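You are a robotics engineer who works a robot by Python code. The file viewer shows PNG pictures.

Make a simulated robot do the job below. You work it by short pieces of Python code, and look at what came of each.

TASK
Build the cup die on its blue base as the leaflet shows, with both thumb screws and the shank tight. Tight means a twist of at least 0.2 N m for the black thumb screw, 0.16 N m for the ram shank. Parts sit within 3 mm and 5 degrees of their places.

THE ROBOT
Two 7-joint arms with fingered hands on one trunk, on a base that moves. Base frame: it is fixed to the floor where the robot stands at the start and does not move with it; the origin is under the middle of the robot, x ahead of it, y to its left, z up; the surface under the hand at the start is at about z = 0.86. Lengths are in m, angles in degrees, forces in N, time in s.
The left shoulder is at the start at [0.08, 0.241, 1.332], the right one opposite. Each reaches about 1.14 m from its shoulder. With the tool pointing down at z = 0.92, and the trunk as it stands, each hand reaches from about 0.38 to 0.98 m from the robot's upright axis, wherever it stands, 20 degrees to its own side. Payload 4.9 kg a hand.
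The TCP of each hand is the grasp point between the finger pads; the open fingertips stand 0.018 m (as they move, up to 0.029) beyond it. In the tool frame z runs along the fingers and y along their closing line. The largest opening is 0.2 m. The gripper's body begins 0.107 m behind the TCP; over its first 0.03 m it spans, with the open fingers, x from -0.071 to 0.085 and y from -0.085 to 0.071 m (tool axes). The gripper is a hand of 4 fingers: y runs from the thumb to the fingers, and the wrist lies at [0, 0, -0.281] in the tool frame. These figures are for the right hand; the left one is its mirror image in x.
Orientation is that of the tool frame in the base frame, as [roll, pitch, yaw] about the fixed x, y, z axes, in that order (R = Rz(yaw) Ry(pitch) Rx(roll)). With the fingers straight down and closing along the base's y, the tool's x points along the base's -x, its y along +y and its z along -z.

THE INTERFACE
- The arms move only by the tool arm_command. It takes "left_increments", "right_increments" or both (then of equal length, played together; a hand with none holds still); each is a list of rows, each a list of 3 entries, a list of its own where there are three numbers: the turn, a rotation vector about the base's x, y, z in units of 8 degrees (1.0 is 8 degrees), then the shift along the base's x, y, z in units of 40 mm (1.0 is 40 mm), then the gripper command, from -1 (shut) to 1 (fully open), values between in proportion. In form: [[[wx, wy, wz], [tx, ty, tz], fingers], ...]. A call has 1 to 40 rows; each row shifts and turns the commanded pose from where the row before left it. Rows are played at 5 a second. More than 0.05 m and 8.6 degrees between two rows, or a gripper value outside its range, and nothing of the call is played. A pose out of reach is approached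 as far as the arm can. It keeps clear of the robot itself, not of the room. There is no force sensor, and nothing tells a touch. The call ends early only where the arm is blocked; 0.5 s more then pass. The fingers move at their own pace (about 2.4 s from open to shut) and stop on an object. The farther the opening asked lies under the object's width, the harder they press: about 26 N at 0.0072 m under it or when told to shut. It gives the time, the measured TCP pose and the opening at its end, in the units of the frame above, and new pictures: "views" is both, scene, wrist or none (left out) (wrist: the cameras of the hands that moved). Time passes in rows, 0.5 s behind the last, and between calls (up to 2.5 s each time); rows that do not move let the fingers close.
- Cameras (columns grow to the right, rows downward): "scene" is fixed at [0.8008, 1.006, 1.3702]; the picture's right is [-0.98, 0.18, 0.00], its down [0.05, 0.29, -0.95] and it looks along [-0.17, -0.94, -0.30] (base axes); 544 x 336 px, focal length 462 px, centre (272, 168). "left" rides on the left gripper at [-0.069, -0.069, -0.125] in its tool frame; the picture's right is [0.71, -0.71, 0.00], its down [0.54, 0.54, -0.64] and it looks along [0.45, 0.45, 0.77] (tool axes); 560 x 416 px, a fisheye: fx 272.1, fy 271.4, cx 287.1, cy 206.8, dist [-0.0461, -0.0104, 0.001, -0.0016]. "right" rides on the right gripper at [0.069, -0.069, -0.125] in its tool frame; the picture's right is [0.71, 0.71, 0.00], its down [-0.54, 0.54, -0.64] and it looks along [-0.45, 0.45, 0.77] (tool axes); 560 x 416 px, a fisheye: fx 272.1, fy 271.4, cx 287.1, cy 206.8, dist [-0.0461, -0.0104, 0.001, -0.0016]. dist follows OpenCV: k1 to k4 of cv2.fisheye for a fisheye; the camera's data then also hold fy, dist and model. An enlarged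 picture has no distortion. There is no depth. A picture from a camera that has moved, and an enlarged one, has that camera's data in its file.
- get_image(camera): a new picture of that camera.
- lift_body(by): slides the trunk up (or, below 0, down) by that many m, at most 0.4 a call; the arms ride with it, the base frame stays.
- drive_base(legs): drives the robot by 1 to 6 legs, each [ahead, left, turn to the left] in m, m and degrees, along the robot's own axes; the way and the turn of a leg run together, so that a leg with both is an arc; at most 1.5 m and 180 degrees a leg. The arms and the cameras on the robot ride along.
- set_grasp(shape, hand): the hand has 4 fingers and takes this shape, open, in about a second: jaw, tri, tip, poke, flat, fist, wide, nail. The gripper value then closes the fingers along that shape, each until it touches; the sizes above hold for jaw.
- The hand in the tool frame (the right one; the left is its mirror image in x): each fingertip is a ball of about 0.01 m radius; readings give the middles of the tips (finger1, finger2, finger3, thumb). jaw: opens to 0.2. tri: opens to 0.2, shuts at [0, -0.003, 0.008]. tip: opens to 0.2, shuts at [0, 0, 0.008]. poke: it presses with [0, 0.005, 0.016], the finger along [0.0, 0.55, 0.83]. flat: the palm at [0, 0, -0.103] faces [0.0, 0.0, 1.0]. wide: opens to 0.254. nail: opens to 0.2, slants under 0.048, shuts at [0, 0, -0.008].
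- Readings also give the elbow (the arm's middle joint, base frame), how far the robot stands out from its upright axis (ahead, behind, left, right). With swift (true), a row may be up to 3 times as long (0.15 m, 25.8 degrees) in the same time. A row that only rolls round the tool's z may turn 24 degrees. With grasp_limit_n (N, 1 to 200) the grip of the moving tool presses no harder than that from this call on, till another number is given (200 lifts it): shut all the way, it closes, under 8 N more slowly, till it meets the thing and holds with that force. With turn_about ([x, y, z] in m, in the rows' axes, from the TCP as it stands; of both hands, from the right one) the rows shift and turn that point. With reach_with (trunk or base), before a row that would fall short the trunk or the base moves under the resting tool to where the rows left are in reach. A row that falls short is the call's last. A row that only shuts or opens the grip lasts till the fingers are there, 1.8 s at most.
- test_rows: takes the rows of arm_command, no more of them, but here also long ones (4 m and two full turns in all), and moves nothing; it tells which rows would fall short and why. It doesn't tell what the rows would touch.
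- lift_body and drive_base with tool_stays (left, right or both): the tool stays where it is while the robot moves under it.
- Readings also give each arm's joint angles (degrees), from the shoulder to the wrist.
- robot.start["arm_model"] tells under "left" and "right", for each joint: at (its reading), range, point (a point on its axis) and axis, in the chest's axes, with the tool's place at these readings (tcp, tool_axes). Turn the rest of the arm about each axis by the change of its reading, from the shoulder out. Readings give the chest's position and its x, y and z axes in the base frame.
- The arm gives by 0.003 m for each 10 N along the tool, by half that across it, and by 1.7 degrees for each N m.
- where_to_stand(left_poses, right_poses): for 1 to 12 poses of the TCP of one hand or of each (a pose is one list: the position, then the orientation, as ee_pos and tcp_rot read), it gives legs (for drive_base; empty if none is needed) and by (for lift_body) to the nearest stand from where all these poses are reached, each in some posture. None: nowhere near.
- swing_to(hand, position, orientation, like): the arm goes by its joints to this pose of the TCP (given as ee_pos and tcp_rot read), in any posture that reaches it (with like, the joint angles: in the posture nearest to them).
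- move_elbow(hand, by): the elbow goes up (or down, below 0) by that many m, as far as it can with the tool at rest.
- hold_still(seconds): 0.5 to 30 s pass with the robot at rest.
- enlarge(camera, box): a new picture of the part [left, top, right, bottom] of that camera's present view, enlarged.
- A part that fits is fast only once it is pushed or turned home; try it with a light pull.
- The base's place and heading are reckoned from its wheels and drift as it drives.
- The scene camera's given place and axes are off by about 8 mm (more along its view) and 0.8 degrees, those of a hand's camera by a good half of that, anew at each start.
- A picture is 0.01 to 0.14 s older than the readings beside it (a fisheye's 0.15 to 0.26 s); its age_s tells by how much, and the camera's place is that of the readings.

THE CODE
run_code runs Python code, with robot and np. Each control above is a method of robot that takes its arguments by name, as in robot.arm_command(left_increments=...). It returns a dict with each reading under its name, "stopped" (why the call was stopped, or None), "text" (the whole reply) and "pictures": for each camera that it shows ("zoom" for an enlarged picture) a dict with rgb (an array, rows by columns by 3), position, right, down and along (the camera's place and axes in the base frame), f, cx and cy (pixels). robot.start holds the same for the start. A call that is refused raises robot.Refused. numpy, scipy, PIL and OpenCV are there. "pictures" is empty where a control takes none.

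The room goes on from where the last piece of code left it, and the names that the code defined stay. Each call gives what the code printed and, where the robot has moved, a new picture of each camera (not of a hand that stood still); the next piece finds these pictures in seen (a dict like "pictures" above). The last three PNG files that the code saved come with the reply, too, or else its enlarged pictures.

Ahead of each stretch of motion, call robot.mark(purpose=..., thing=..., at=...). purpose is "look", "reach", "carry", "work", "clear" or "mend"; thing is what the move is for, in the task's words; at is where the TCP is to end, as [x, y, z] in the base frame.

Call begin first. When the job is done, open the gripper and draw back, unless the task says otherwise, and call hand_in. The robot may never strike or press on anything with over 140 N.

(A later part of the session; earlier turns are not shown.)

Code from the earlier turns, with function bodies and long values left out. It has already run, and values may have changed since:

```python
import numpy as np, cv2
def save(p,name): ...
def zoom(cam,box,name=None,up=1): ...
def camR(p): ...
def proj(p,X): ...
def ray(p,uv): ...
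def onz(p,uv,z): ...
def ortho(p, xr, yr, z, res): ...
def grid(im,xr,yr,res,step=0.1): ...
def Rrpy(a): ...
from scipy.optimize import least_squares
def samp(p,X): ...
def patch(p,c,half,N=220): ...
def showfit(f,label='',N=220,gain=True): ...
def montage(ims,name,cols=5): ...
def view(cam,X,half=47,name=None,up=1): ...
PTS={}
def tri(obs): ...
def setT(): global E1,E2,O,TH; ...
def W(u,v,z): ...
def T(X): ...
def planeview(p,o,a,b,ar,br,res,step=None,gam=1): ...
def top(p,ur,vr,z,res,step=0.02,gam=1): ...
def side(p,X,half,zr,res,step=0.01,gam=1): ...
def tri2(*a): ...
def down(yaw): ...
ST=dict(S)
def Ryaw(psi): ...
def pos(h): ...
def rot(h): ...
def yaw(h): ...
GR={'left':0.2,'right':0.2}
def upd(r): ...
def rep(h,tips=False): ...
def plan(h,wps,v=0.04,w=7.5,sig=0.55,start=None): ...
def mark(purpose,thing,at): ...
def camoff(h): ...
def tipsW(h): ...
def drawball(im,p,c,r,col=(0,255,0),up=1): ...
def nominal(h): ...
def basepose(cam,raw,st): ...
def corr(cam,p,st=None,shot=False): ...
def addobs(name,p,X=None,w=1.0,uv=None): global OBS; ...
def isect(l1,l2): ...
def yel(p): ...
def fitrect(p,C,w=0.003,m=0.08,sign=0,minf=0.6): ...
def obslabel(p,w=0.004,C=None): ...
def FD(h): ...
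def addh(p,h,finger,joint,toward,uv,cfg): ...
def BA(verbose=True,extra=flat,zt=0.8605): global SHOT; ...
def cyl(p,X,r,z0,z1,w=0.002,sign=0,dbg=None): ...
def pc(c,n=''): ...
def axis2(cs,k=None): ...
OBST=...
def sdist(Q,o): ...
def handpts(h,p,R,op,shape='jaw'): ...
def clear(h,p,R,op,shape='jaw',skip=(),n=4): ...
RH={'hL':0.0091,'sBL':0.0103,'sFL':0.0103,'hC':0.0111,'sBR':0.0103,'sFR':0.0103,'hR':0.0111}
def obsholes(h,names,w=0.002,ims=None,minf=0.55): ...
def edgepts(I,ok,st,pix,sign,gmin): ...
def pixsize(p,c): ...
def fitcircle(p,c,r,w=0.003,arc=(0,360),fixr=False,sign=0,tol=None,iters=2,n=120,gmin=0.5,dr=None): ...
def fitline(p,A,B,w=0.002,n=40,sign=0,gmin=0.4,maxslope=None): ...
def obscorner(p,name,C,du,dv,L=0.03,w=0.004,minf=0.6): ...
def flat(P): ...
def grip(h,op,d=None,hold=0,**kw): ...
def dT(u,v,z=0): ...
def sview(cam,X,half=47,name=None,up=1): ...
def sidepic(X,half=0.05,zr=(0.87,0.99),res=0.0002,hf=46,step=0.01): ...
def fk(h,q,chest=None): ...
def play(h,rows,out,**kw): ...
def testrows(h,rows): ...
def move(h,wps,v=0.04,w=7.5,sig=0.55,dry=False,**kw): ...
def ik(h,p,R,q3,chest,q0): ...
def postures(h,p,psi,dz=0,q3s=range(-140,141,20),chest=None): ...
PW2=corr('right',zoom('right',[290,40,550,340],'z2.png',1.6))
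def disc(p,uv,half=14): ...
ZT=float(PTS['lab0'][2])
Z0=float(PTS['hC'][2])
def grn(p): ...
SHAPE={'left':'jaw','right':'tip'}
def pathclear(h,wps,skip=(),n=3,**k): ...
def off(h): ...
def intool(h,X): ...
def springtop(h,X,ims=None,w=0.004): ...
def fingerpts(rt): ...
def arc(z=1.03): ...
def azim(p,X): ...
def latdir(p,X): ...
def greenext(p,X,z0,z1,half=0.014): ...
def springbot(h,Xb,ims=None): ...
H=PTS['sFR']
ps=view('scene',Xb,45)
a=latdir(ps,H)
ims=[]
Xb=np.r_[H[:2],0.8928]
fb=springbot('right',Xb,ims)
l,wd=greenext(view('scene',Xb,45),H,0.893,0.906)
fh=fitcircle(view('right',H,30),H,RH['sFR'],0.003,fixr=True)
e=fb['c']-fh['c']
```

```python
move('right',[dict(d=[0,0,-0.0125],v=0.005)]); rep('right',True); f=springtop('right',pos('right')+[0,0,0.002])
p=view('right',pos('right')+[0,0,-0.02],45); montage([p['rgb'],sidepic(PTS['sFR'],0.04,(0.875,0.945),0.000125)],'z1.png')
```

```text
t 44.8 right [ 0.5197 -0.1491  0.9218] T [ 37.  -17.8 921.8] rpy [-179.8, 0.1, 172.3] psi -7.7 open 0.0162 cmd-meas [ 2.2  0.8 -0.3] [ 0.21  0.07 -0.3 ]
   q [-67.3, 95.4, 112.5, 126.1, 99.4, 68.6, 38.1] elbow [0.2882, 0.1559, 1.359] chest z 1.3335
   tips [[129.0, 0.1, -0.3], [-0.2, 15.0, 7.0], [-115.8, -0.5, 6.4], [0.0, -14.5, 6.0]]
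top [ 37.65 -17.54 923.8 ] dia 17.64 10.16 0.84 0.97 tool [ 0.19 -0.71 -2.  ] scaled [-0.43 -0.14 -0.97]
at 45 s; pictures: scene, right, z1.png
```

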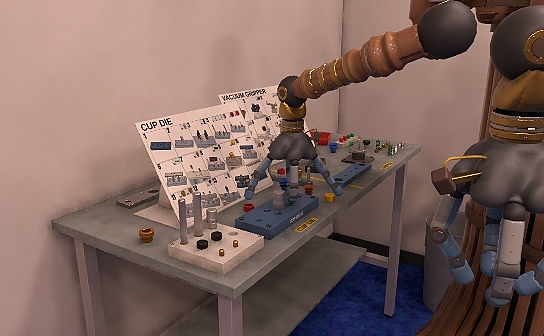

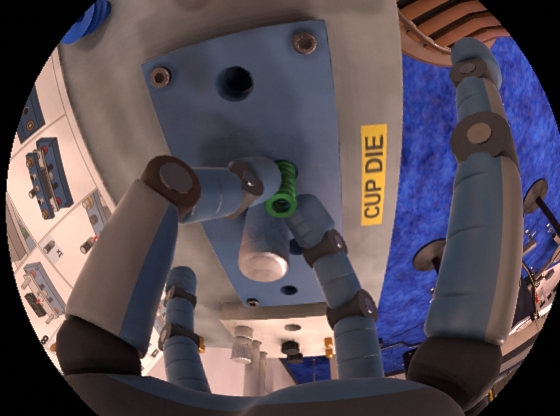

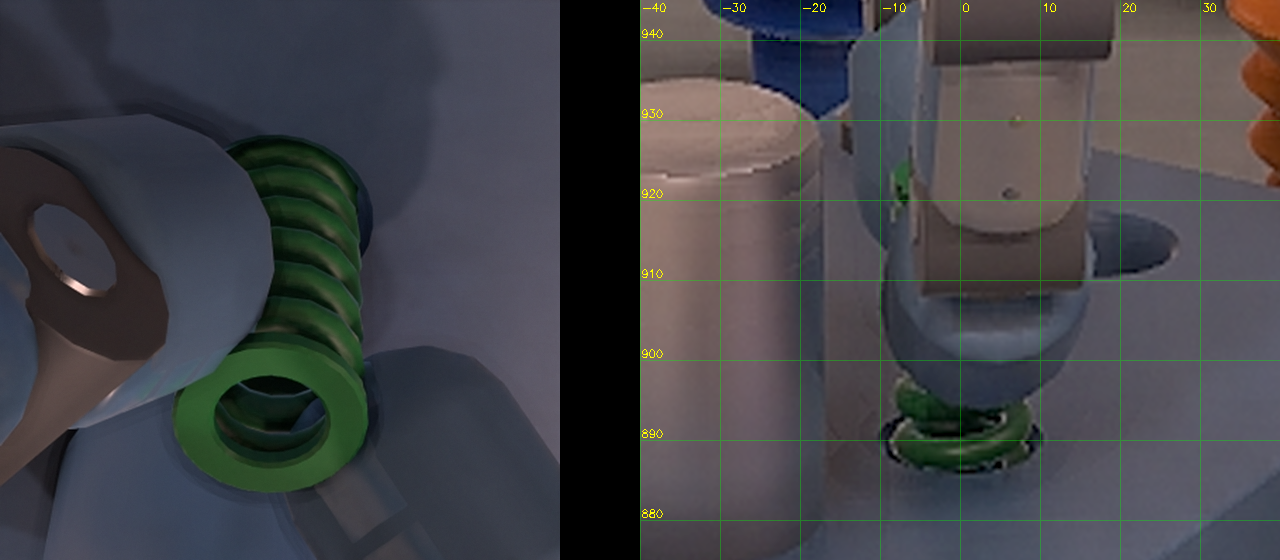

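```python
mark('clear','green spring',pos('right')+[0,0,0.08])
grip('right',0.032); rep('right',True); f=springtop('right',np.r_[H[:2],0.921]); print(T(f['cs'])*1e3)
OBST['sFR']=('c',.036,-.0165,.009,.9225)
g2=W(0.7710,-0.0485,0.904)
for psi in (46,55,61,70): print(psi,clear('right',g2+[0,0,0.001],psi,0.034,'tip',['g2']))
for psi in (91,101,111): print(psi,clear('right',np.r_[PTS['sBR'][:2],0.921],psi,0.030,'tip'))
```

```text
t 46.3 right [ 0.5197 -0.1492  0.922 ] T [ 37.  -17.7 922. ] rpy [-179.8, 0.1, 172.3] psi -7.7 open 0.032 cmd-meas [ 2.2  0.9 -0.5] [ 0.21  0.07 -0.3 ]
   q [-67.3, 95.4, 112.5, 126.2, 99.3, 68.6, 38.1] elbow [0.2882, 0.1559, 1.359] chest z 1.3335
   tips [[145.8, 0.8, -12.0], [0.3, 25.5, 8.2], [-145.2, -1.0, -11.9], [-0.6, -26.7, 8.2]]
top [ 36.01 -17.06 921.  ] dia 18.08 10.39 0.97 0.98 tool [-1.14  0.45  1.  ] scaled [-0.18 -0.43 -0.6 ]
[ 37.28389298 -17.32947718 922.60375523]
46 [(7.1, 'st2', 'f1'), (9.9, 'st3', 'f1'), (14.4, 'st0', 'f2'), (24.5, 'br0', 'th')]
55 [(11.8, 'st0', 'f2'), (13.7, 'st2', 'f1'), (17.8, 'st3', 'f1'), (25.8, 'table', 'f2')]
61 [(10.0, 'st0', 'f2'), (22.4, 'st2', 'f1'), (25.8, 'table', 'f2'), (26.3, 'br2', 'f1')]
70 [(7.3, 'st0', 'f2'), (17.5, 'br2', 'f1'), (25.8, 'table', 'f2'), (27.9, 'br3', 'f1')]
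91 [(2.6, 'sFR', 'f2'), (11.8, 'base', 'f2'), (12.0, 'punch', 'th'), (20.8, 'bluecup', 'f1')]
101 [(7.3, 'sFR', 'f2'), (7.4, 'punch', 'th'), (11.8, 'base', 'f2'), (36.8, 'leaflet', 'f1')]
111 [(2.5, 'punch', 'th'), (11.8, 'base', 'f2'), (11.9, 'sFR', 'f2'), (26.2, 'leaflet', 'f1')]
at 46 s; pictures: scene, right, 297_zoom.png
```

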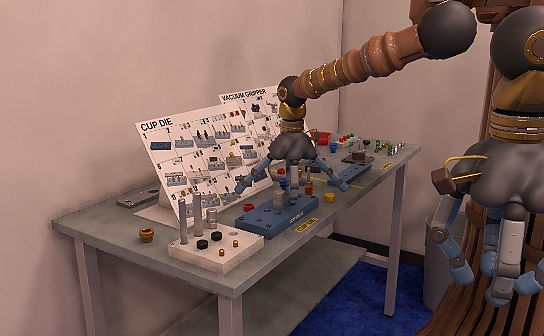

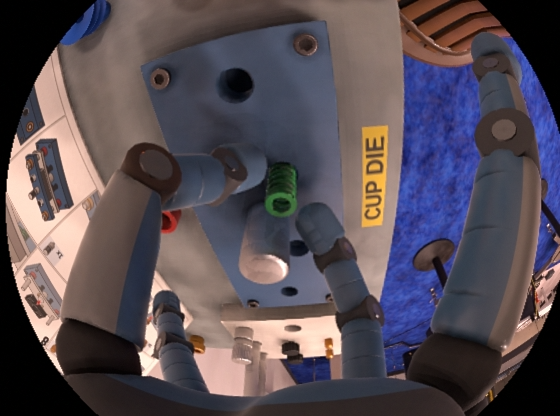

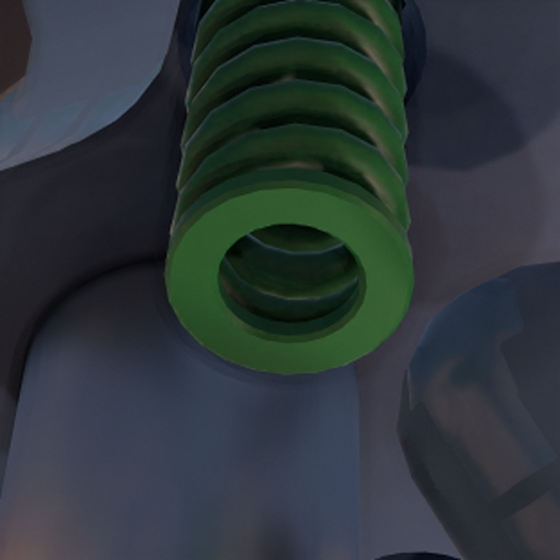

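```python
def arcb(psi0,psi1,z=1.0): return [dict(p=W(0.2,0.055,z),psi=psi0+(psi1-psi0)*0.2),dict(p=W(0.42,0.085,z),psi=psi0+(psi1-psi0)*0.5),dict(p=W(0.63,0.025,z),psi=psi0+(psi1-psi0)*0.8)]
X=g2+[0.0015,0.0005,0.001]
wp=[dict(d=[0,0,0.06],v=0.03)]+arcb(-8,58,1.005)+[dict(p=X+[0,0,0.085],psi=58,g=0.034),dict(p=X+[0,0,0.028],v=0.025)]
assert pathclear('right',wp,v=0.047)>4
mark('reach','green spring',X); move('right',wp,v=0.047); rep('right',True)
ims=[]; f=springtop('right',g2,ims=ims,w=0.005); montage(ims+[cv2.resize(view('scene',PTS['hC']+[0,0,0.02],45)['rgb'],None,fx=1.3,fy=1.3)],'z1.png')
```

```text
clear [(5.7, 'sFR', 'th'), (7.5, 'punch', 'f2'), (16.3, 'g2', 'f2')]
t 51.4 right [-0.0098 -0.6584  0.9352] T [771.  -49.6 935.2] rpy [179.8, 0.3, -122.1] psi 57.9 open 0.0339 cmd-meas [ 2.3 -0.3 -2.2] [-0.36 -0.01  0.1 ]
   q [40.7, 81.7, 103.6, 128.8, 104.7, 84.9, -139.2] elbow [0.3891, -0.557, 1.2638] chest z 1.3369
   tips [[145.0, 0.1, -12.6], [-1.0, 27.0, 8.0], [-145.2, -1.0, -11.9], [-0.6, -26.7, 8.2]]
top [770.89 -50.3  904.  ] dia 17.32 11.0 1.0 1.0 tool [-3.00e-02  5.20e-01  3.12e+01] scaled [ 4.69 -3.88 21.16]
at 51 s; pictures: scene, right, z1.png
```

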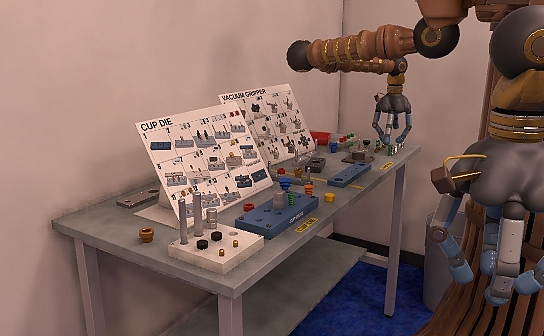

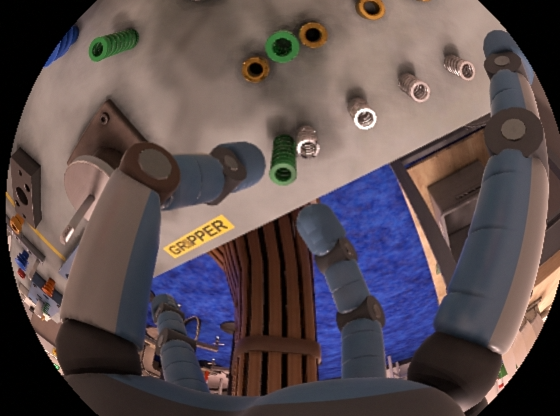

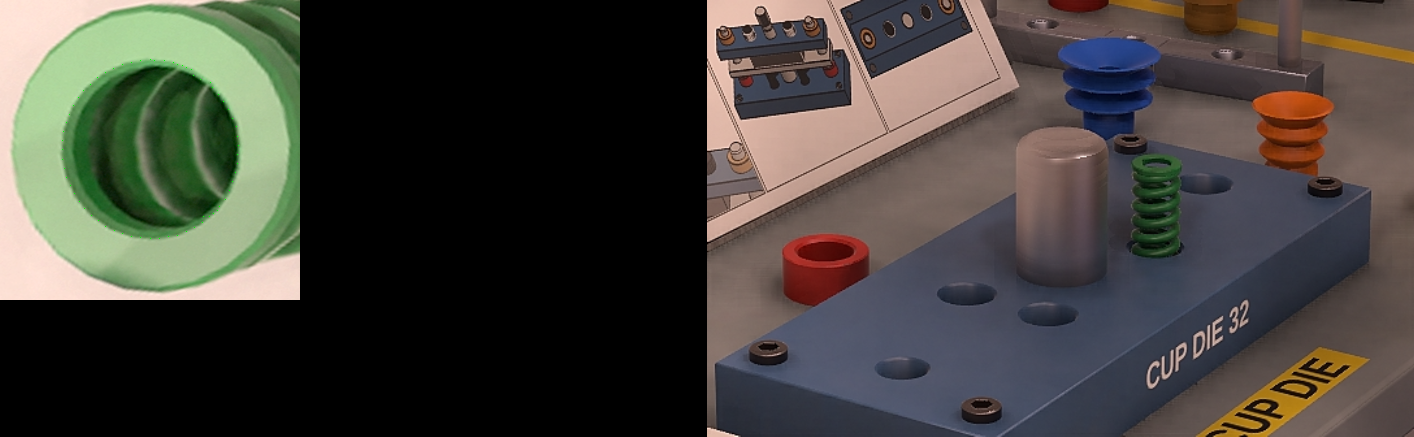

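```python
def springtop(h,X,ims=None,w=0.004):
    p=view(h,X,35); f=fitcircle(p,X,0.0087,w,dr=0.0005)
    if f is None or f['frac']<0.5: print('no spring'); return None
    print('top',(T(f['c'])*1e3).round(2),'dia',round(f['r']*2e3,2),round(f['frac'],2),'tool',intool(h,f['c']))
    if ims is not None: ims.append(showfit(f,'',300))
    return f
def pickspring(f):
    d=f['c']-pos('right'); move('right',[dict(d=[d[0],d[1],0.9045-pos('right')[2]],v=0.018)]); rep('right')
    f=springtop('right',f['c']); e=intool('right',f['c']); lat=(e[0]+e[1])/2
    assert np.hypot(e[0],e[1])<4
    dd=None
    if abs(lat)>0.9 or abs(e[0])>1.8:
        ex=lat+0.5*(e[0]-lat); dd=rot('right')@np.array([ex,2*lat-ex,0])*1e-3; dd[2]=0; print('shift',dd)
    grip('right',0.007,dd); rep('right',True)
    p=view('right',pos('right')+[0,0,-0.015],50); return p['rgb'].copy()
im=pickspring(f); montage([im,sidepic(f['c'],0.05,(0.85,0.95),0.00018)],'z1.png')
```

```text
t 53.2 right [-0.009  -0.6601  0.9039] T [771.6 -47.9 903.9] rpy [179.8, 0.2, -122.1] psi 57.9 open 0.0339 cmd-meas [ 1.1  1.9 -1.6] [-0.28 -0.06  0.1 ]
   q [40.7, 79.7, 106.8, 127.5, 108.2, 83.4, -138.7] elbow [0.3861, -0.5555, 1.2479] chest z 1.3369
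top [770.56 -48.98 904.  ] dia 17.41 1.0 tool [-1.27  0.85 -0.09]
t 54.5 right [-0.009  -0.6601  0.9038] T [771.6 -47.9 903.8] rpy [179.8, 0.2, -122.1] psi 57.9 open 0.0169 cmd-meas [ 1.1  1.9 -1.5] [-0.28 -0.06  0.1 ]
   q [40.7, 79.7, 106.8, 127.5, 108.2, 83.4, -138.7] elbow [0.3878, -0.558, 1.2452] chest z 1.3369
   tips [[130.3, 0.3, -2.0], [-3.6, 14.9, 6.8], [-128.3, 0.1, 1.3], [0.2, -15.0, 5.2]]
at 55 s; pictures: scene, right, z1.png
```

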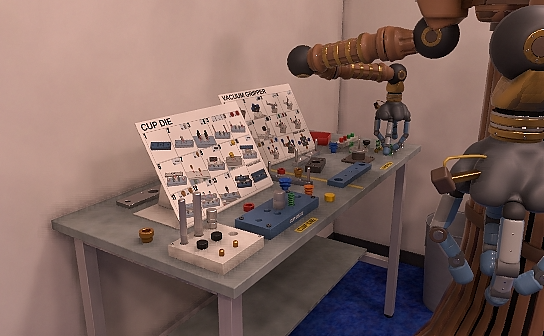

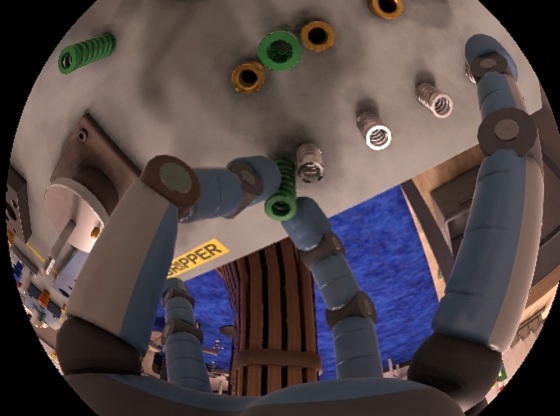

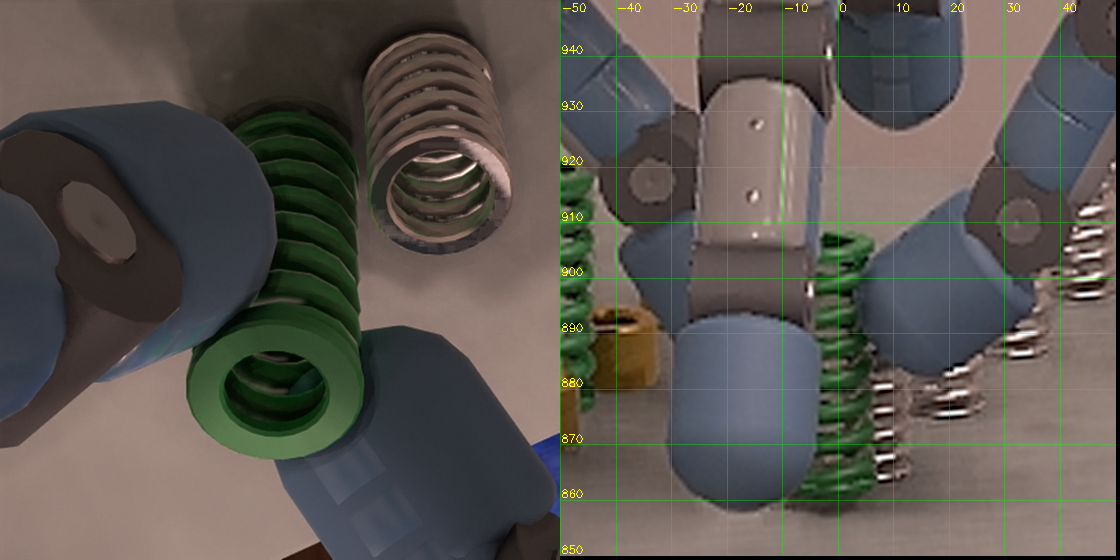

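```python
del OBST['g2']
def tobase(name,psi0,psi1,first=None,hov=0.012):
    H=PTS[name]; X=np.r_[H[:2],Z0+0.0415+hov]+[0.001,0,-0.001]
    a=[dict(p=W(0.63,0.025 if first is None else first,1.03),psi=psi0+(psi1-psi0)*0.2),dict(p=W(0.42,0.085,1.03),psi=psi0+(psi1-psi0)*0.5),dict(p=W(0.2,0.055,1.03),psi=psi0+(psi1-psi0)*0.8)]
    wp=[dict(d=[0,0,0.085],v=0.03)]+a+[dict(p=np.r_[X[:2],1.015],psi=psi1),dict(p=X,v=0.022)]
    assert pathclear('right',wp,v=0.047)>4
    mark('carry','green spring',np.r_[X[:2],0.922]); move('right',wp,v=0.047); rep('right',True)
def springcheck(name,others,scene=True):
    H=PTS[name]; ims=[]; h='right'
    ft=springtop(h,pos(h)+[0,0,0.002],ims); Xb=np.r_[pos(h)[:2],pos(h)[2]-0.0415]; fb=springbot(h,Xb,ims); D=[]
    for k in [name]+others:
        f=fitcircle(view(h,PTS[k],30),PTS[k],RH[k],0.003,fixr=True)
        if f is None: continue
        print(k,((T(f['c'])-T(PTS[k]))[:2]*1e3).round(2),round(f['frac'],2)); ims.append(showfit(f,k,300))
        if f['frac']>0.5: D.append(f['c']-PTS[k])
    e=fb['c']-H-(np.mean(D,0) if D else 0); print('offset T',round(e@E1*1e3,2),round(e@E2*1e3,2))
    ps=view('scene',Xb,45)
    if scene:
        l,wd=greenext(ps,H,Xb[2]-0.001,Xb[2]+0.012); print('scene lat',round(l*1e3,2),'width',round(wd*1e3,1),'hand-cam says',round(e@latdir(ps,H)*1e3,2))
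    ims.append(side(ps,H,0.03,(0.88,0.94),0.0002,0.01,0.8)); montage(ims,'z1.png',4); return e
tobase('sBR',58,101); e=springcheck('sBR',['hR','sBL','hL'],False)
```

```text
clear [(6.5, 'punch', 'th'), (11.0, 'sFR', 'f2'), (11.1, 'st0', 'f2')]
t 60.4 right [ 0.5443 -0.172   0.9438] T [ 36.6  15.8 943.8] rpy [-179.9, 0.2, -79.0] psi 101.0 open 0.0058 cmd-meas [ 2.1 -0.  -0.9] [-0.22  0.06  0.  ]
   q [-65.8, 87.3, 104.5, 123.9, 100.8, 79.9, -70.4] elbow [0.2998, 0.1509, 1.3095] chest z 1.339
   tips [[147.1, 0.1, -12.8], [0.6, 13.0, 7.5], [-144.7, 0.0, -11.6], [0.4, -12.9, 8.3]]
no spring
Traceback (most recent call last):
  File "code56", line 22, in <module>
    tobase('sBR',58,101); e=springcheck('sBR',['hR','sBL','hL'],False)
                            ~~~~~~~~~~~^^^^^^^^^^^^^^^^^^^^^^^^^^^^^^^
  File "code56", line 11, in springcheck
    ft=springtop(h,pos(h)+[0,0,0.002],ims); Xb=np.r_[pos(h)[:2],pos(h)[2]-0.0415]; fb=springbot(h,Xb,ims); D=[]
                                                                                      ~~~~~~~~~^^^^^^^^^^
  File "code49", line 9, in springbot
    p=view(h,Xb,35); a0=azim(p,Xb); f=fitcircle(grn(p),Xb,0.0089,0.003,arc=(a0-75,a0+75),fixr=True,sign=-1); f['p']=p
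                                                                                                             ~^^^^^
TypeError: 'NoneType' object does not support item assignment
at 60 s; pictures: scene, right, 313_zoom.png, 314_zoom.png
```

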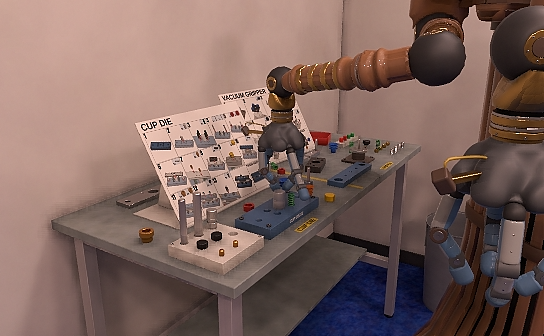

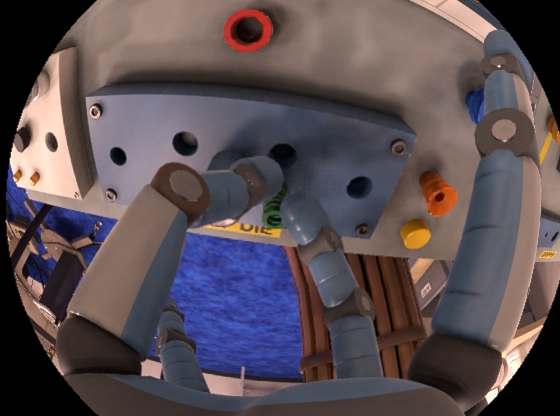

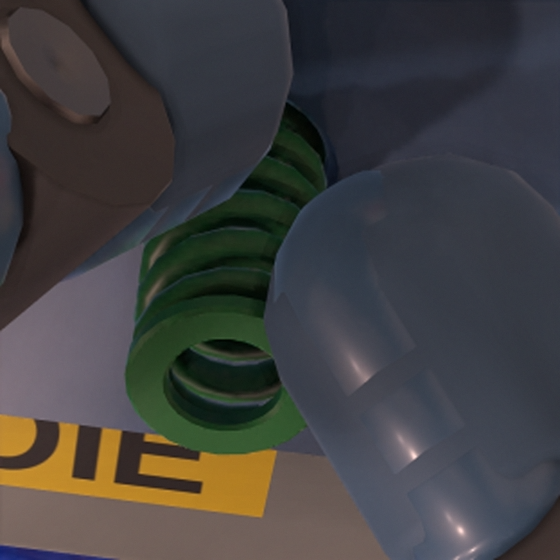

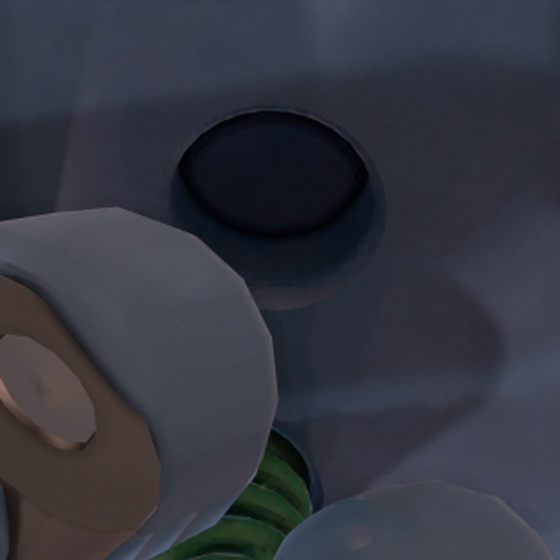

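```python
zoom('scene',[335,125,425,180],'z1.png',2)
zoom('scene',[270,135,380,205],'z2.png',2)
zoom('scene',[250,200,470,336],'z3.png',2)
```

```text
at 60 s; pictures: z1.png, z2.png, z3.png
```

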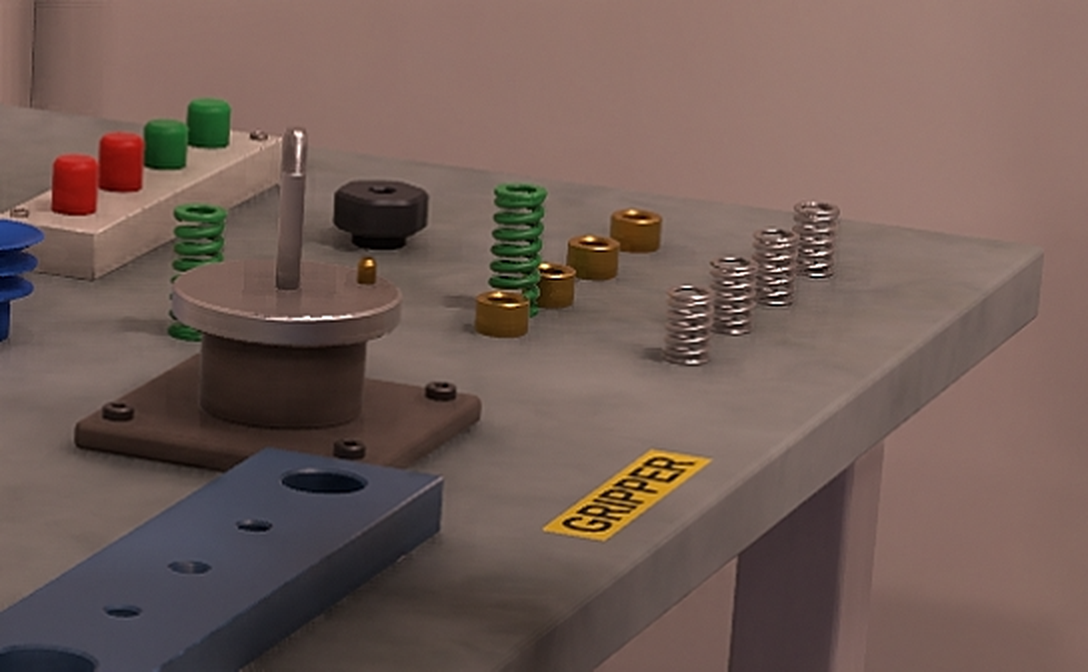

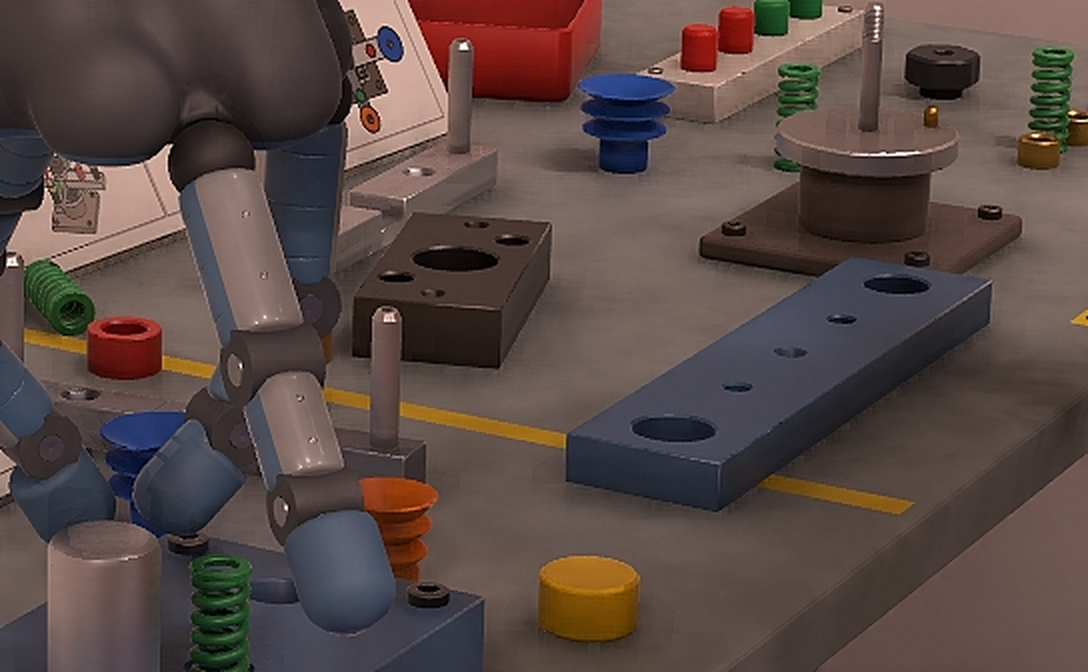

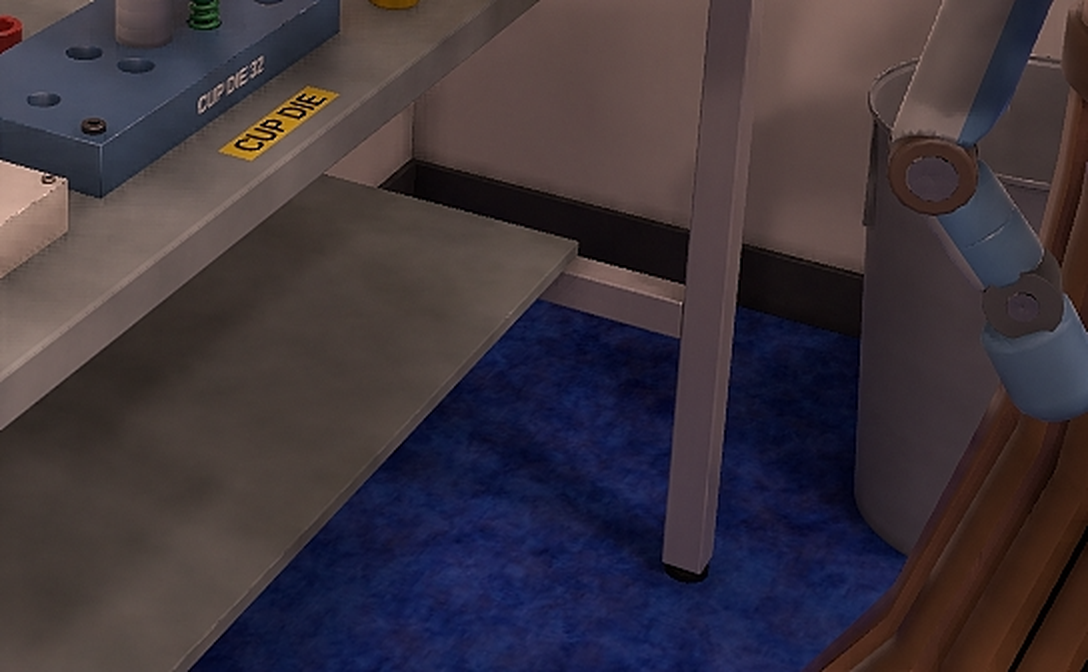

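```python
ps=view('scene',W(0.37,0.25,0.87),45)
A=top(ps,(0.22,0.52),(0.12,0.36),ZT+0.009,0.0004,0.02)
pr=view('right',W(0.37,0.25,0.87),60)
montage([A,cv2.resize(ps['rgb'],None,fx=1.5,fy=1.5,interpolation=cv2.INTER_CUBIC)],'z1.png')
# the earlier view from the right camera, for the leaflet and bars nearby
save(top(corr('right',PW2),(0.15,0.70),(0.05,0.50),ZT,0.0006,0.05),'z2.png')
```

```text
at 60 s; pictures: z1.png, z2.png
```

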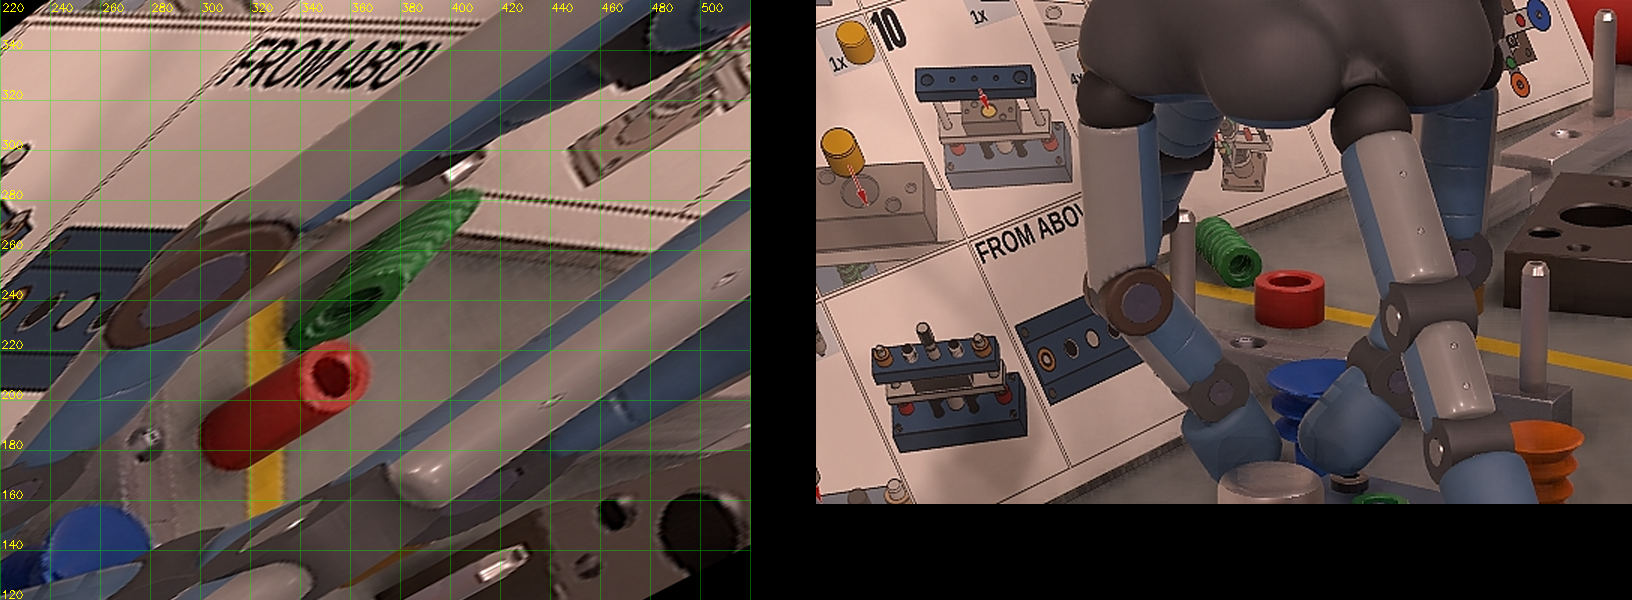

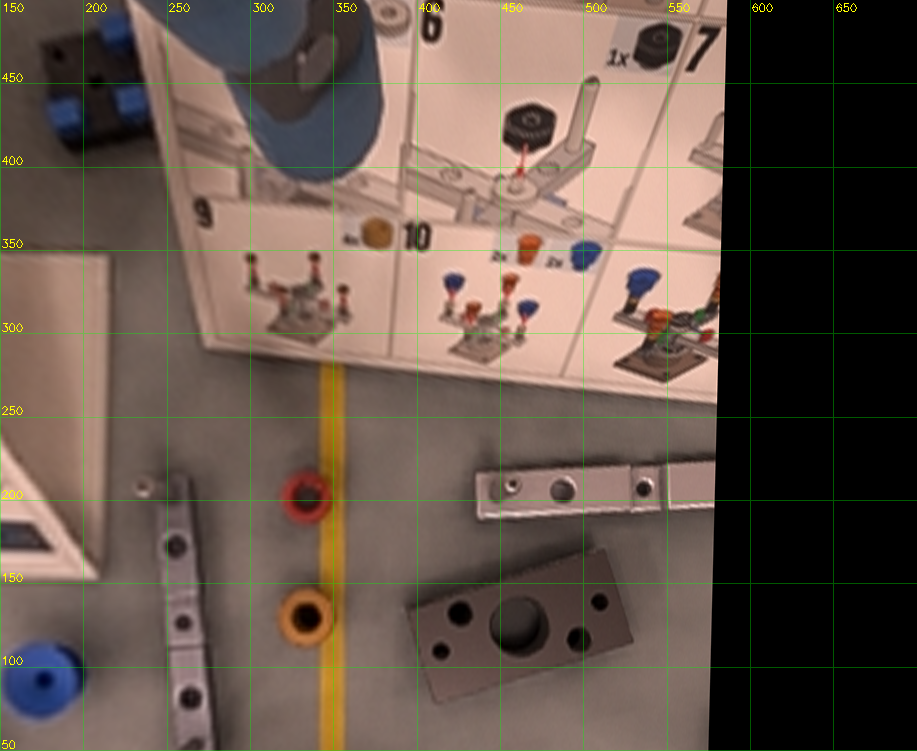

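```python
for k in ['barpin1','barpin2','barpin3']: OBST.pop(k,None)
OBST.update({'barpin1':('c',.272,.035,.005,.925),'barpin2':('c',.254,.198,.005,.925),'barpin3':('c',.447,.204,.005,.925),'bar1':('b',.243,.284,.022,.215,.876),'bar2':('b',.435,.64,.187,.224,.876),
 'col2':('c',.333,.201,.014,.877),'bush2':('c',.333,.130,.017,.888),'topplate':('b',.312,.562,-.05,.012,.879),'pad':('c',.193,-.058,.016,.878),'dieblock':('r',.461,.125,.061,.030,17.,.885)})
_sd=sdist
def sdist(Q,o):
    if o[0]!='r': return _sd(Q,o)
    c,s=np.cos(np.radians(o[5])),np.sin(np.radians(o[5])); x,y=Q[:,0]-o[1],Q[:,1]-o[2]
    return _sd(np.stack([c*x+s*y,-s*x+c*y,Q[:,2]],1),('b',-o[3],o[3],-o[4],o[4],o[6]))
_clear=clear
def clear(h,p,R,op,shape='jaw',skip=(),n=4):
    if np.isscalar(R): R=Ryaw(R)
    out=_clear(h,p,R,op,shape,skip,n); P,rad,nm=handpts(h,p,R,op,shape); u,v,z=(P-O)@E1,(P-O)@E2,P[:,2]
    a=np.radians(-6); uu=(u-.275)*np.cos(a)+(v-.291)*np.sin(a); vv=-(u-.275)*np.sin(a)+(v-.291)*np.cos(a)
    s=np.clip((vv*.15+(z-.865)*.26)/(.15**2+.26**2),0,1); d=np.sqrt((vv-.15*s)**2+(z-.865-.26*s)**2+np.maximum(np.maximum(-uu,uu-.42),0)**2)-rad
    return sorted(out+[(round(float(d.min())*1e3,1),'leaflet2',nm[int(d.argmin())])])[:n]
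def dirT(a): return np.cos(np.radians(a))*E1+np.sin(np.radians(a))*E2
def Rside(az,tau):
    s=dirT(az); t=np.radians(tau); up=np.array([0,0,1.]); z=-np.cos(t)*up+np.sin(t)*s; d=np.cos(t)*s+np.sin(t)*up; l=np.cross(z,d)
    return np.stack([(l-d)/np.sqrt(2),(-l-d)/np.sqrt(2),z],1)
def Mt(op): r=op/2+0.01; return np.array([r/2,r/2,0.008])
SA=W(0.360,0.238,ZT+0.009); SAZ=50.; Rp=Rside(SAZ,42); G=SA+dirT(SAZ)*0.009+[0,0,0.002]
for op in (0.034,0.05): print('pick',op,clear('right',G-Rp@Mt(op),Rp,op,'jaw',n=6))
def postR(h,p,R,q3s=(60,80,100,120,140),dz=0):
    chest=(np.array(ST['chest position'])+[0,0,dz],np.array(ST['chest axes']).T)
    for q3 in q3s:
        for q0 in ([0,90,q3,100,q3*0.9,60,0],[0,90,q3,100,q3*0.9,60,150],[0,90,q3,100,q3*0.9,60,-150]):
            r=ik(h,p,R,q3,chest,q0)
            if r[1]<2: print('   ',r[0].round().astype(int).tolist(),(T(r[2])).round(2)); break
postR('right',G-Rp@Mt(0.034),Rp)
Gs=W(0.4225,0.0935,0.885+0.035)
for az in (50,20,80,110):
    Rs=Rside(az+180,-48); print('set, leaning to',az+180,clear('right',Gs-Rs@Mt(0.034),Rs,0.034,'jaw',n=4)); postR('right',Gs-Rs@Mt(0.034),Rs,(100,120))
```

```text
pick 0.034 [(-1.2, 'table', 'f1'), (6.1, 'leaflet2', 'f3'), (11.5, 'bar1', 'f2'), (12.4, 'barpin2', 'f2'), (15.8, 'col2', 'f1'), (18.5, 'bush2', 'f1')]
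pick 0.05 [(-0.8, 'table', 'f1'), (1.6, 'leaflet2', 'f3'), (15.6, 'bar1', 'f2'), (16.5, 'barpin2', 'f2'), (19.4, 'col2', 'f1'), (22.1, 'bush2', 'f1')]
    [-37, 3, 60, 124, 142, 98, 90] [ 0.37 -0.23  0.89]
    [-54, 7, 80, 124, 139, 95, 86] [ 0.34 -0.24  0.9 ]
    [-54, 38, 100, 124, 126, 70, 63] [ 0.13 -0.27  0.99]
    [-37, 81, 120, 124, 129, 31, 26] [-0.02 -0.17  1.25]
    [-18, 104, 140, 124, 12, -16, 123] [ 0.03 -0.04  1.42]
set, leaning to 230 [(6.7, 'topplate', 'f3'), (7.6, 'dieblock', 'th'), (17.1, 'table', 'f3'), (31.1, 'bush2', 'th')]
set, leaning to 200 [(-0.2, 'bush2', 'th'), (2.8, 'dieblock', 'th'), (13.7, 'topplate', 'f3'), (16.1, 'barpin1', 'palm')]
    [-58, 72, 120, 132, 89, 44, -86] [-0.01 -0.33  1.18]
set, leaning to 260 [(4.9, 'dieblock', 'th'), (8.6, 'topplate', 'f3'), (17.1, 'table', 'f3'), (56.4, 'bush2', 'f1')]
set, leaning to 290 [(4.4, 'dieblock', 'f3'), (7.2, 'topplate', 'th'), (17.1, 'table', 'f3'), (62.0, 'bush2', 'f1')]
at 60 s; pictures: none, as the robot has not moved
```

```python
print(T(PTS['db_c']),T(PTS['db_t1']),T(PTS['col2']),T(PTS['bush2']),T(PTS['tp_c']),T(PTS['pad']))
OBST['dieblock']=('r',.457,.127,.058,.0285,17.,.885)
def postR(h,p,R,q3s=(60,80,100,120,140),dz=0):
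    chest=(np.array(ST['chest position'])+[0,0,dz],np.array(ST['chest axes']).T); rng=np.random.default_rng(0)
    for q3 in q3s:
        for k in range(10):
            r=ik(h,p,R,q3,chest,[rng.uniform(-60,40),rng.uniform(50,110),q3,120,q3*0.9+rng.uniform(-30,30),50,rng.uniform(-160,160)])
            if r[1]<2 and r[0][5]>0: print('   ',r[0].round().astype(int).tolist(),(T(r[2])).round(2)); break
Gs=W(0.4167,0.0957,0.885+0.035)
for az in (40,55):
    Rs=Rside(az+180,-48); print('set, leaning to',az+180,clear('right',Gs-Rs@Mt(0.034),Rs,0.034,'jaw',n=4)); postR('right',Gs-Rs@Mt(0.034),Rs,(100,120,135))
G=SA+dirT(SAZ)*0.008+[0,0,0.002]; Xp=G-Rp@Mt(0.044)
mark('mend','green spring',Xp)
move('right',[dict(d=[0,0,0.05],v=0.03),dict(p=W(0.10,0.03,1.02),psi=85)])
upd(robot.set_grasp(shape='jaw',hand='right')); SHAPE['right']='jaw'; GR['right']=0.2
wp=[dict(p=Xp+[0,0,0.115]-dirT(SAZ)*0.02,R=Rp,g=0.044),dict(p=Xp+[0,0,0.035],v=0.025)]
pathclear('right',wp); move('right',wp,dry=True)
```

```text
[0.45773837 0.12607532 0.88418757] [0.41291472 0.11166064 0.88419162] [0.33633985 0.19963106 0.87602312] [0.33741775 0.13093747 0.887057  ] [ 0.43607135 -0.02249093  0.87807866] [ 0.19338913 -0.05982406  0.87737786]
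set, leaning to 220 [(8.7, 'topplate', 'f3'), (8.8, 'dieblock', 'f3'), (16.0, 'bush2', 'th'), (17.1, 'table', 'f3')]
    [-50, 88, 135, 141, 144, 18, -154] [-0.04 -0.28  1.3 ]
set, leaning to 235 [(7.3, 'topplate', 'f3'), (11.0, 'dieblock', 'f3'), (17.1, 'table', 'f3'), (31.1, 'bush2', 'th')]
    [-64, 73, 135, 147, 154, 37, -158] [-0.   -0.38  1.18]
clear [(20.3, 'leaflet', 'f3'), (21.5, 'leaflet2', 'f3'), (28.8, 'barpin2', 'f2')]
22 every row is in reach
at 63 s; pictures: scene, right
```

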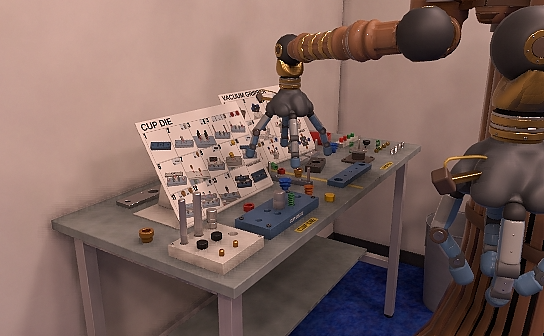

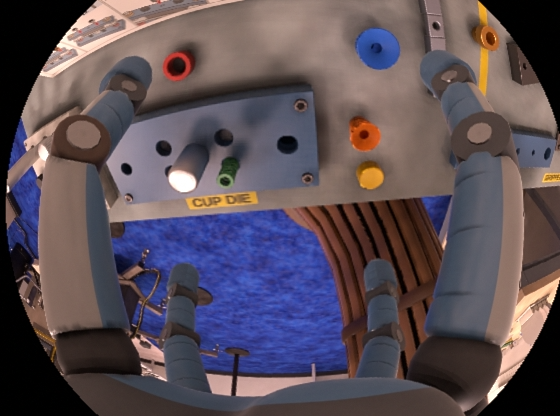

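```python
ims=[]; obsholes('right',['hL','sBL','sBR','hR'],0.003,ims); print(obslabel(view('right',PTS['lab0']*.5+PTS['lab2']*.5,40),0.004))
BA(extra=flat); ZT=float(PTS['lab0'][2]); Z0=float(PTS['hC'][2]); print(ZT,Z0,O)
move('right',wp); rep('right',True)
pr=view('right',SA+dirT(SAZ)*0.02,50); ps=view('scene',SA+[0,0,0.02],45)
montage([top(pr,(0.32,0.43),(0.20,0.31),ZT+0.009,0.0002,0.01),cv2.resize(ps['rgb'],None,fx=1.6,fy=1.6,interpolation=cv2.INTER_CUBIC)],'z1.png')
```

```text
hL [-1.44 -1.18] 0.95 0.067
sBL [-1.03 -0.97] 0.94 0.034
sBR [-0.7  -1.05] 0.78 0.017
hR [-0.34 -1.02] 0.82 0.03
([1.0, 1.0, 1.0, 1.0], [[-0.9, -1.5], [-0.6, -1.4], [-0.6, -1.5], [-0.9, -1.5]])
left [-0.11  2.28 -6.69] [-0.188 -0.122  0.023] +- [0.33 1.19 1.44] [0.09 0.09 0.08]
right [ 3.91 -3.3   9.39] [ 0.505 -0.269 -0.261] +- [0.43 1.2  1.43] [0.07 0.08 0.08]
scene [-0.29 -2.37 -4.  ] [-0.237  0.646  0.142] +- [1.69 2.28 2.26] [0.08 0.08 0.07]
rms mm 0.188 [('scene', 'pad', 0.0, 0.71), ('scene', 'tp_small', 0.0, 0.59), ('scene', 'tp_c', 0.0, 0.51), ('scene', 'trBL', 4.8, 0.46)]
hand [0.3, 0.3, 0.1, 0.4, 1.0, 0.3, 0.4, 0.5, 0.2, 0.3, 0.3, 0.8, 0.2, 1.2, 0.3, 0.1, 0.4, 1.6]
0.8605402616191523 0.8903814970256227 [ 0.55782572 -0.13442981  0.8903815 ]
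t 68.1 right [ 0.4825 -0.5782  0.9272] T [373.2 251.7 927.2] rpy [-147.4, 28.2, 150.2] psi -29.8 open 0.0427 cmd-meas [ 1.6 -0.6  0.3] [ 0.07 -0.08 -0.39]
   q [-39.1, 81.2, 114.3, 128.4, 124.6, 36.2, 27.4] elbow [0.4441, 0.0063, 1.2471] chest z 1.3297
   tips [[31.5, -0.1, 7.9], [-0.3, 31.1, 7.4], [-31.1, -0.2, 8.4], [-0.2, -31.7, 8.1]]
at 68 s; pictures: scene, right, z1.png
```

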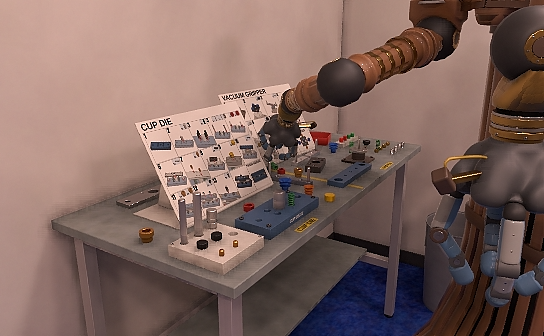

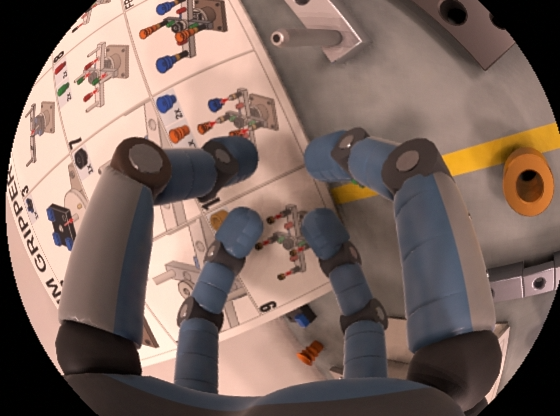

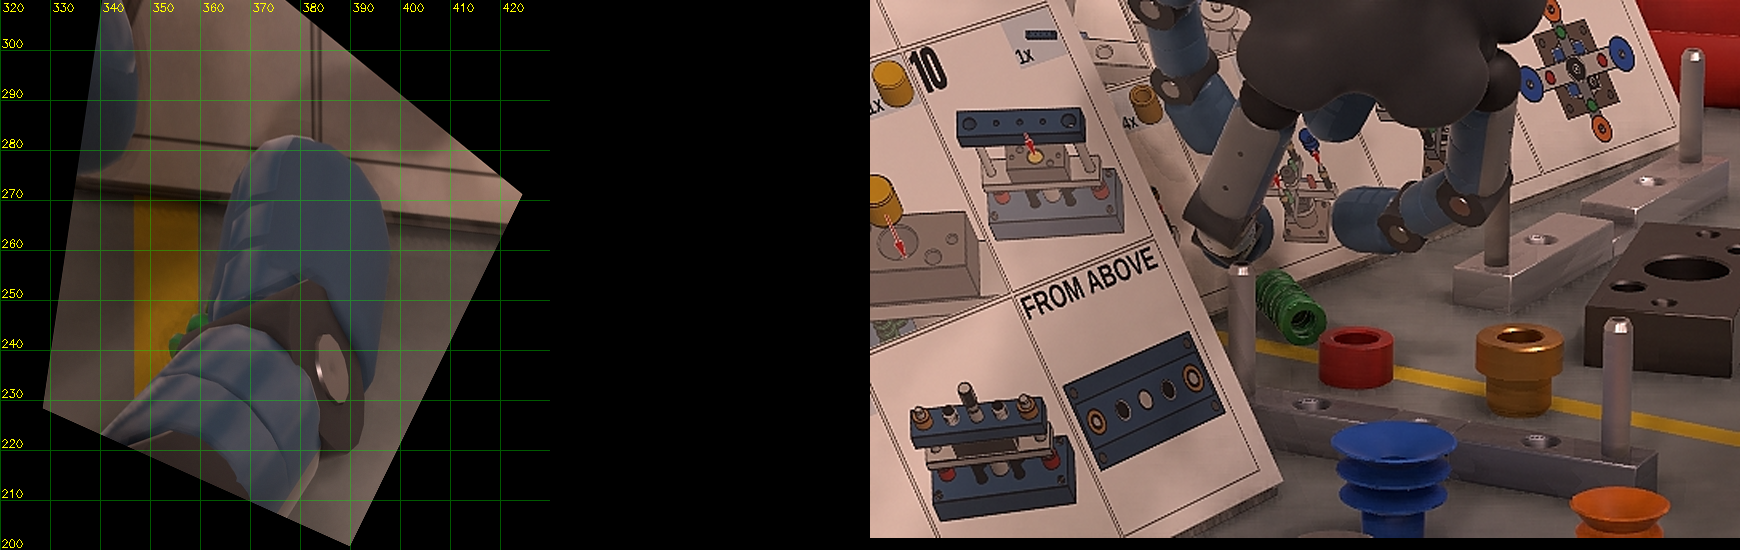

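```python
ps=view('scene',SA+[0,0,0.012],44); c=proj(ps,SA+[0,0,0.012]); x0,y0=int(c[0]-75),int(c[1]-60); up=7
def crop(p,x0,y0,w,h,up): 
    q=dict(p); q['rgb']=cv2.resize(p['rgb'][y0:y0+h,x0:x0+w],None,fx=up,fy=up,interpolation=cv2.INTER_CUBIC); q['f']=p['f']*up; q['cx']=(p['cx']-x0)*up; q['cy']=(p['cy']-y0)*up; return q
q=crop(ps,x0,y0,150,120,up); im=q['rgb'].copy()
def drawcirc(im,p,c,ax,r,col=(255,255,0),n=50):
    ax=np.array(ax,float)/np.linalg.norm(ax); a=np.cross(ax,[0.1,0.2,1]) if abs(ax[2])<0.9 else np.cross(ax,[1,0,0]); a/=np.linalg.norm(a); b=np.cross(ax,a); t=np.linspace(0,2*np.pi,n)
    for x in proj(p,c+r*(np.cos(t)[:,None]*a+np.sin(t)[:,None]*b))-0.5: cv2.circle(im,(int(round(x[0])),int(round(x[1]))),1,col,-1)
# fit the spring's outline as a lying cylinder
g_=q['rgb'].astype(float); mask=((g_[...,1]-0.5*g_[...,0]-0.5*g_[...,2])/(g_.mean(-1)+20)>0.2).astype(np.uint8)
n_,lab,stt,_=cv2.connectedComponentsWithStats(cv2.morphologyEx(mask,cv2.MORPH_CLOSE,np.ones((15,15)))); k=1+np.argmax(stt[1:,4]); pts=np.argwhere(lab==k)[:,::-1]+0.5
an=np.radians(np.arange(0,360,10)); Dn=np.stack([np.cos(an),np.sin(an)],1); sup=(pts@Dn.T).max(0)
def model(x,L=0.044):
    s=dirT(x[2]); A=W(x[0],x[1],ZT+0.009); t=np.linspace(0,2*np.pi,72); ring=0.009*(np.cos(t)[:,None]*np.cross(s,[0,0,1])+np.sin(t)[:,None]*np.array([0,0,1.]))
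    return proj(q,np.r_[A+ring,A+ring+s*L])
s_=least_squares(lambda x:(model(x)@Dn.T).max(0)-sup,[0.36,0.238,50.],x_scale=[1e-3,1e-3,1],loss='soft_l1'); print(s_.x,np.abs(s_.fun).mean())
for x in model(s_.x)-0.5: cv2.circle(im,(int(x[0]),int(x[1])),1,(255,255,0),-1)
drawcirc(im,q,PTS['col2'],[0,0,1],0.014,(0,255,255))
for c in tipsW('right'): drawball(im,q,c,0.0105,up=1)
save(im,'z1.png')
pr=view('right',PTS['bush2'],40); f=fitcircle(pr,PTS['bush2'],0.0163,0.004); print('bush2 seen',(T(f['c'])-T(PTS['bush2']))*1e3,f['r'],f['frac'])
```

```text
[ 0.35587184  0.23508121 44.98231284] 4.784368835027199
bush2 seen [ 1.65576492 -0.29036396  0.        ] 0.015528182154506702 0.9916666666666667
at 68 s; pictures: z1.png
```

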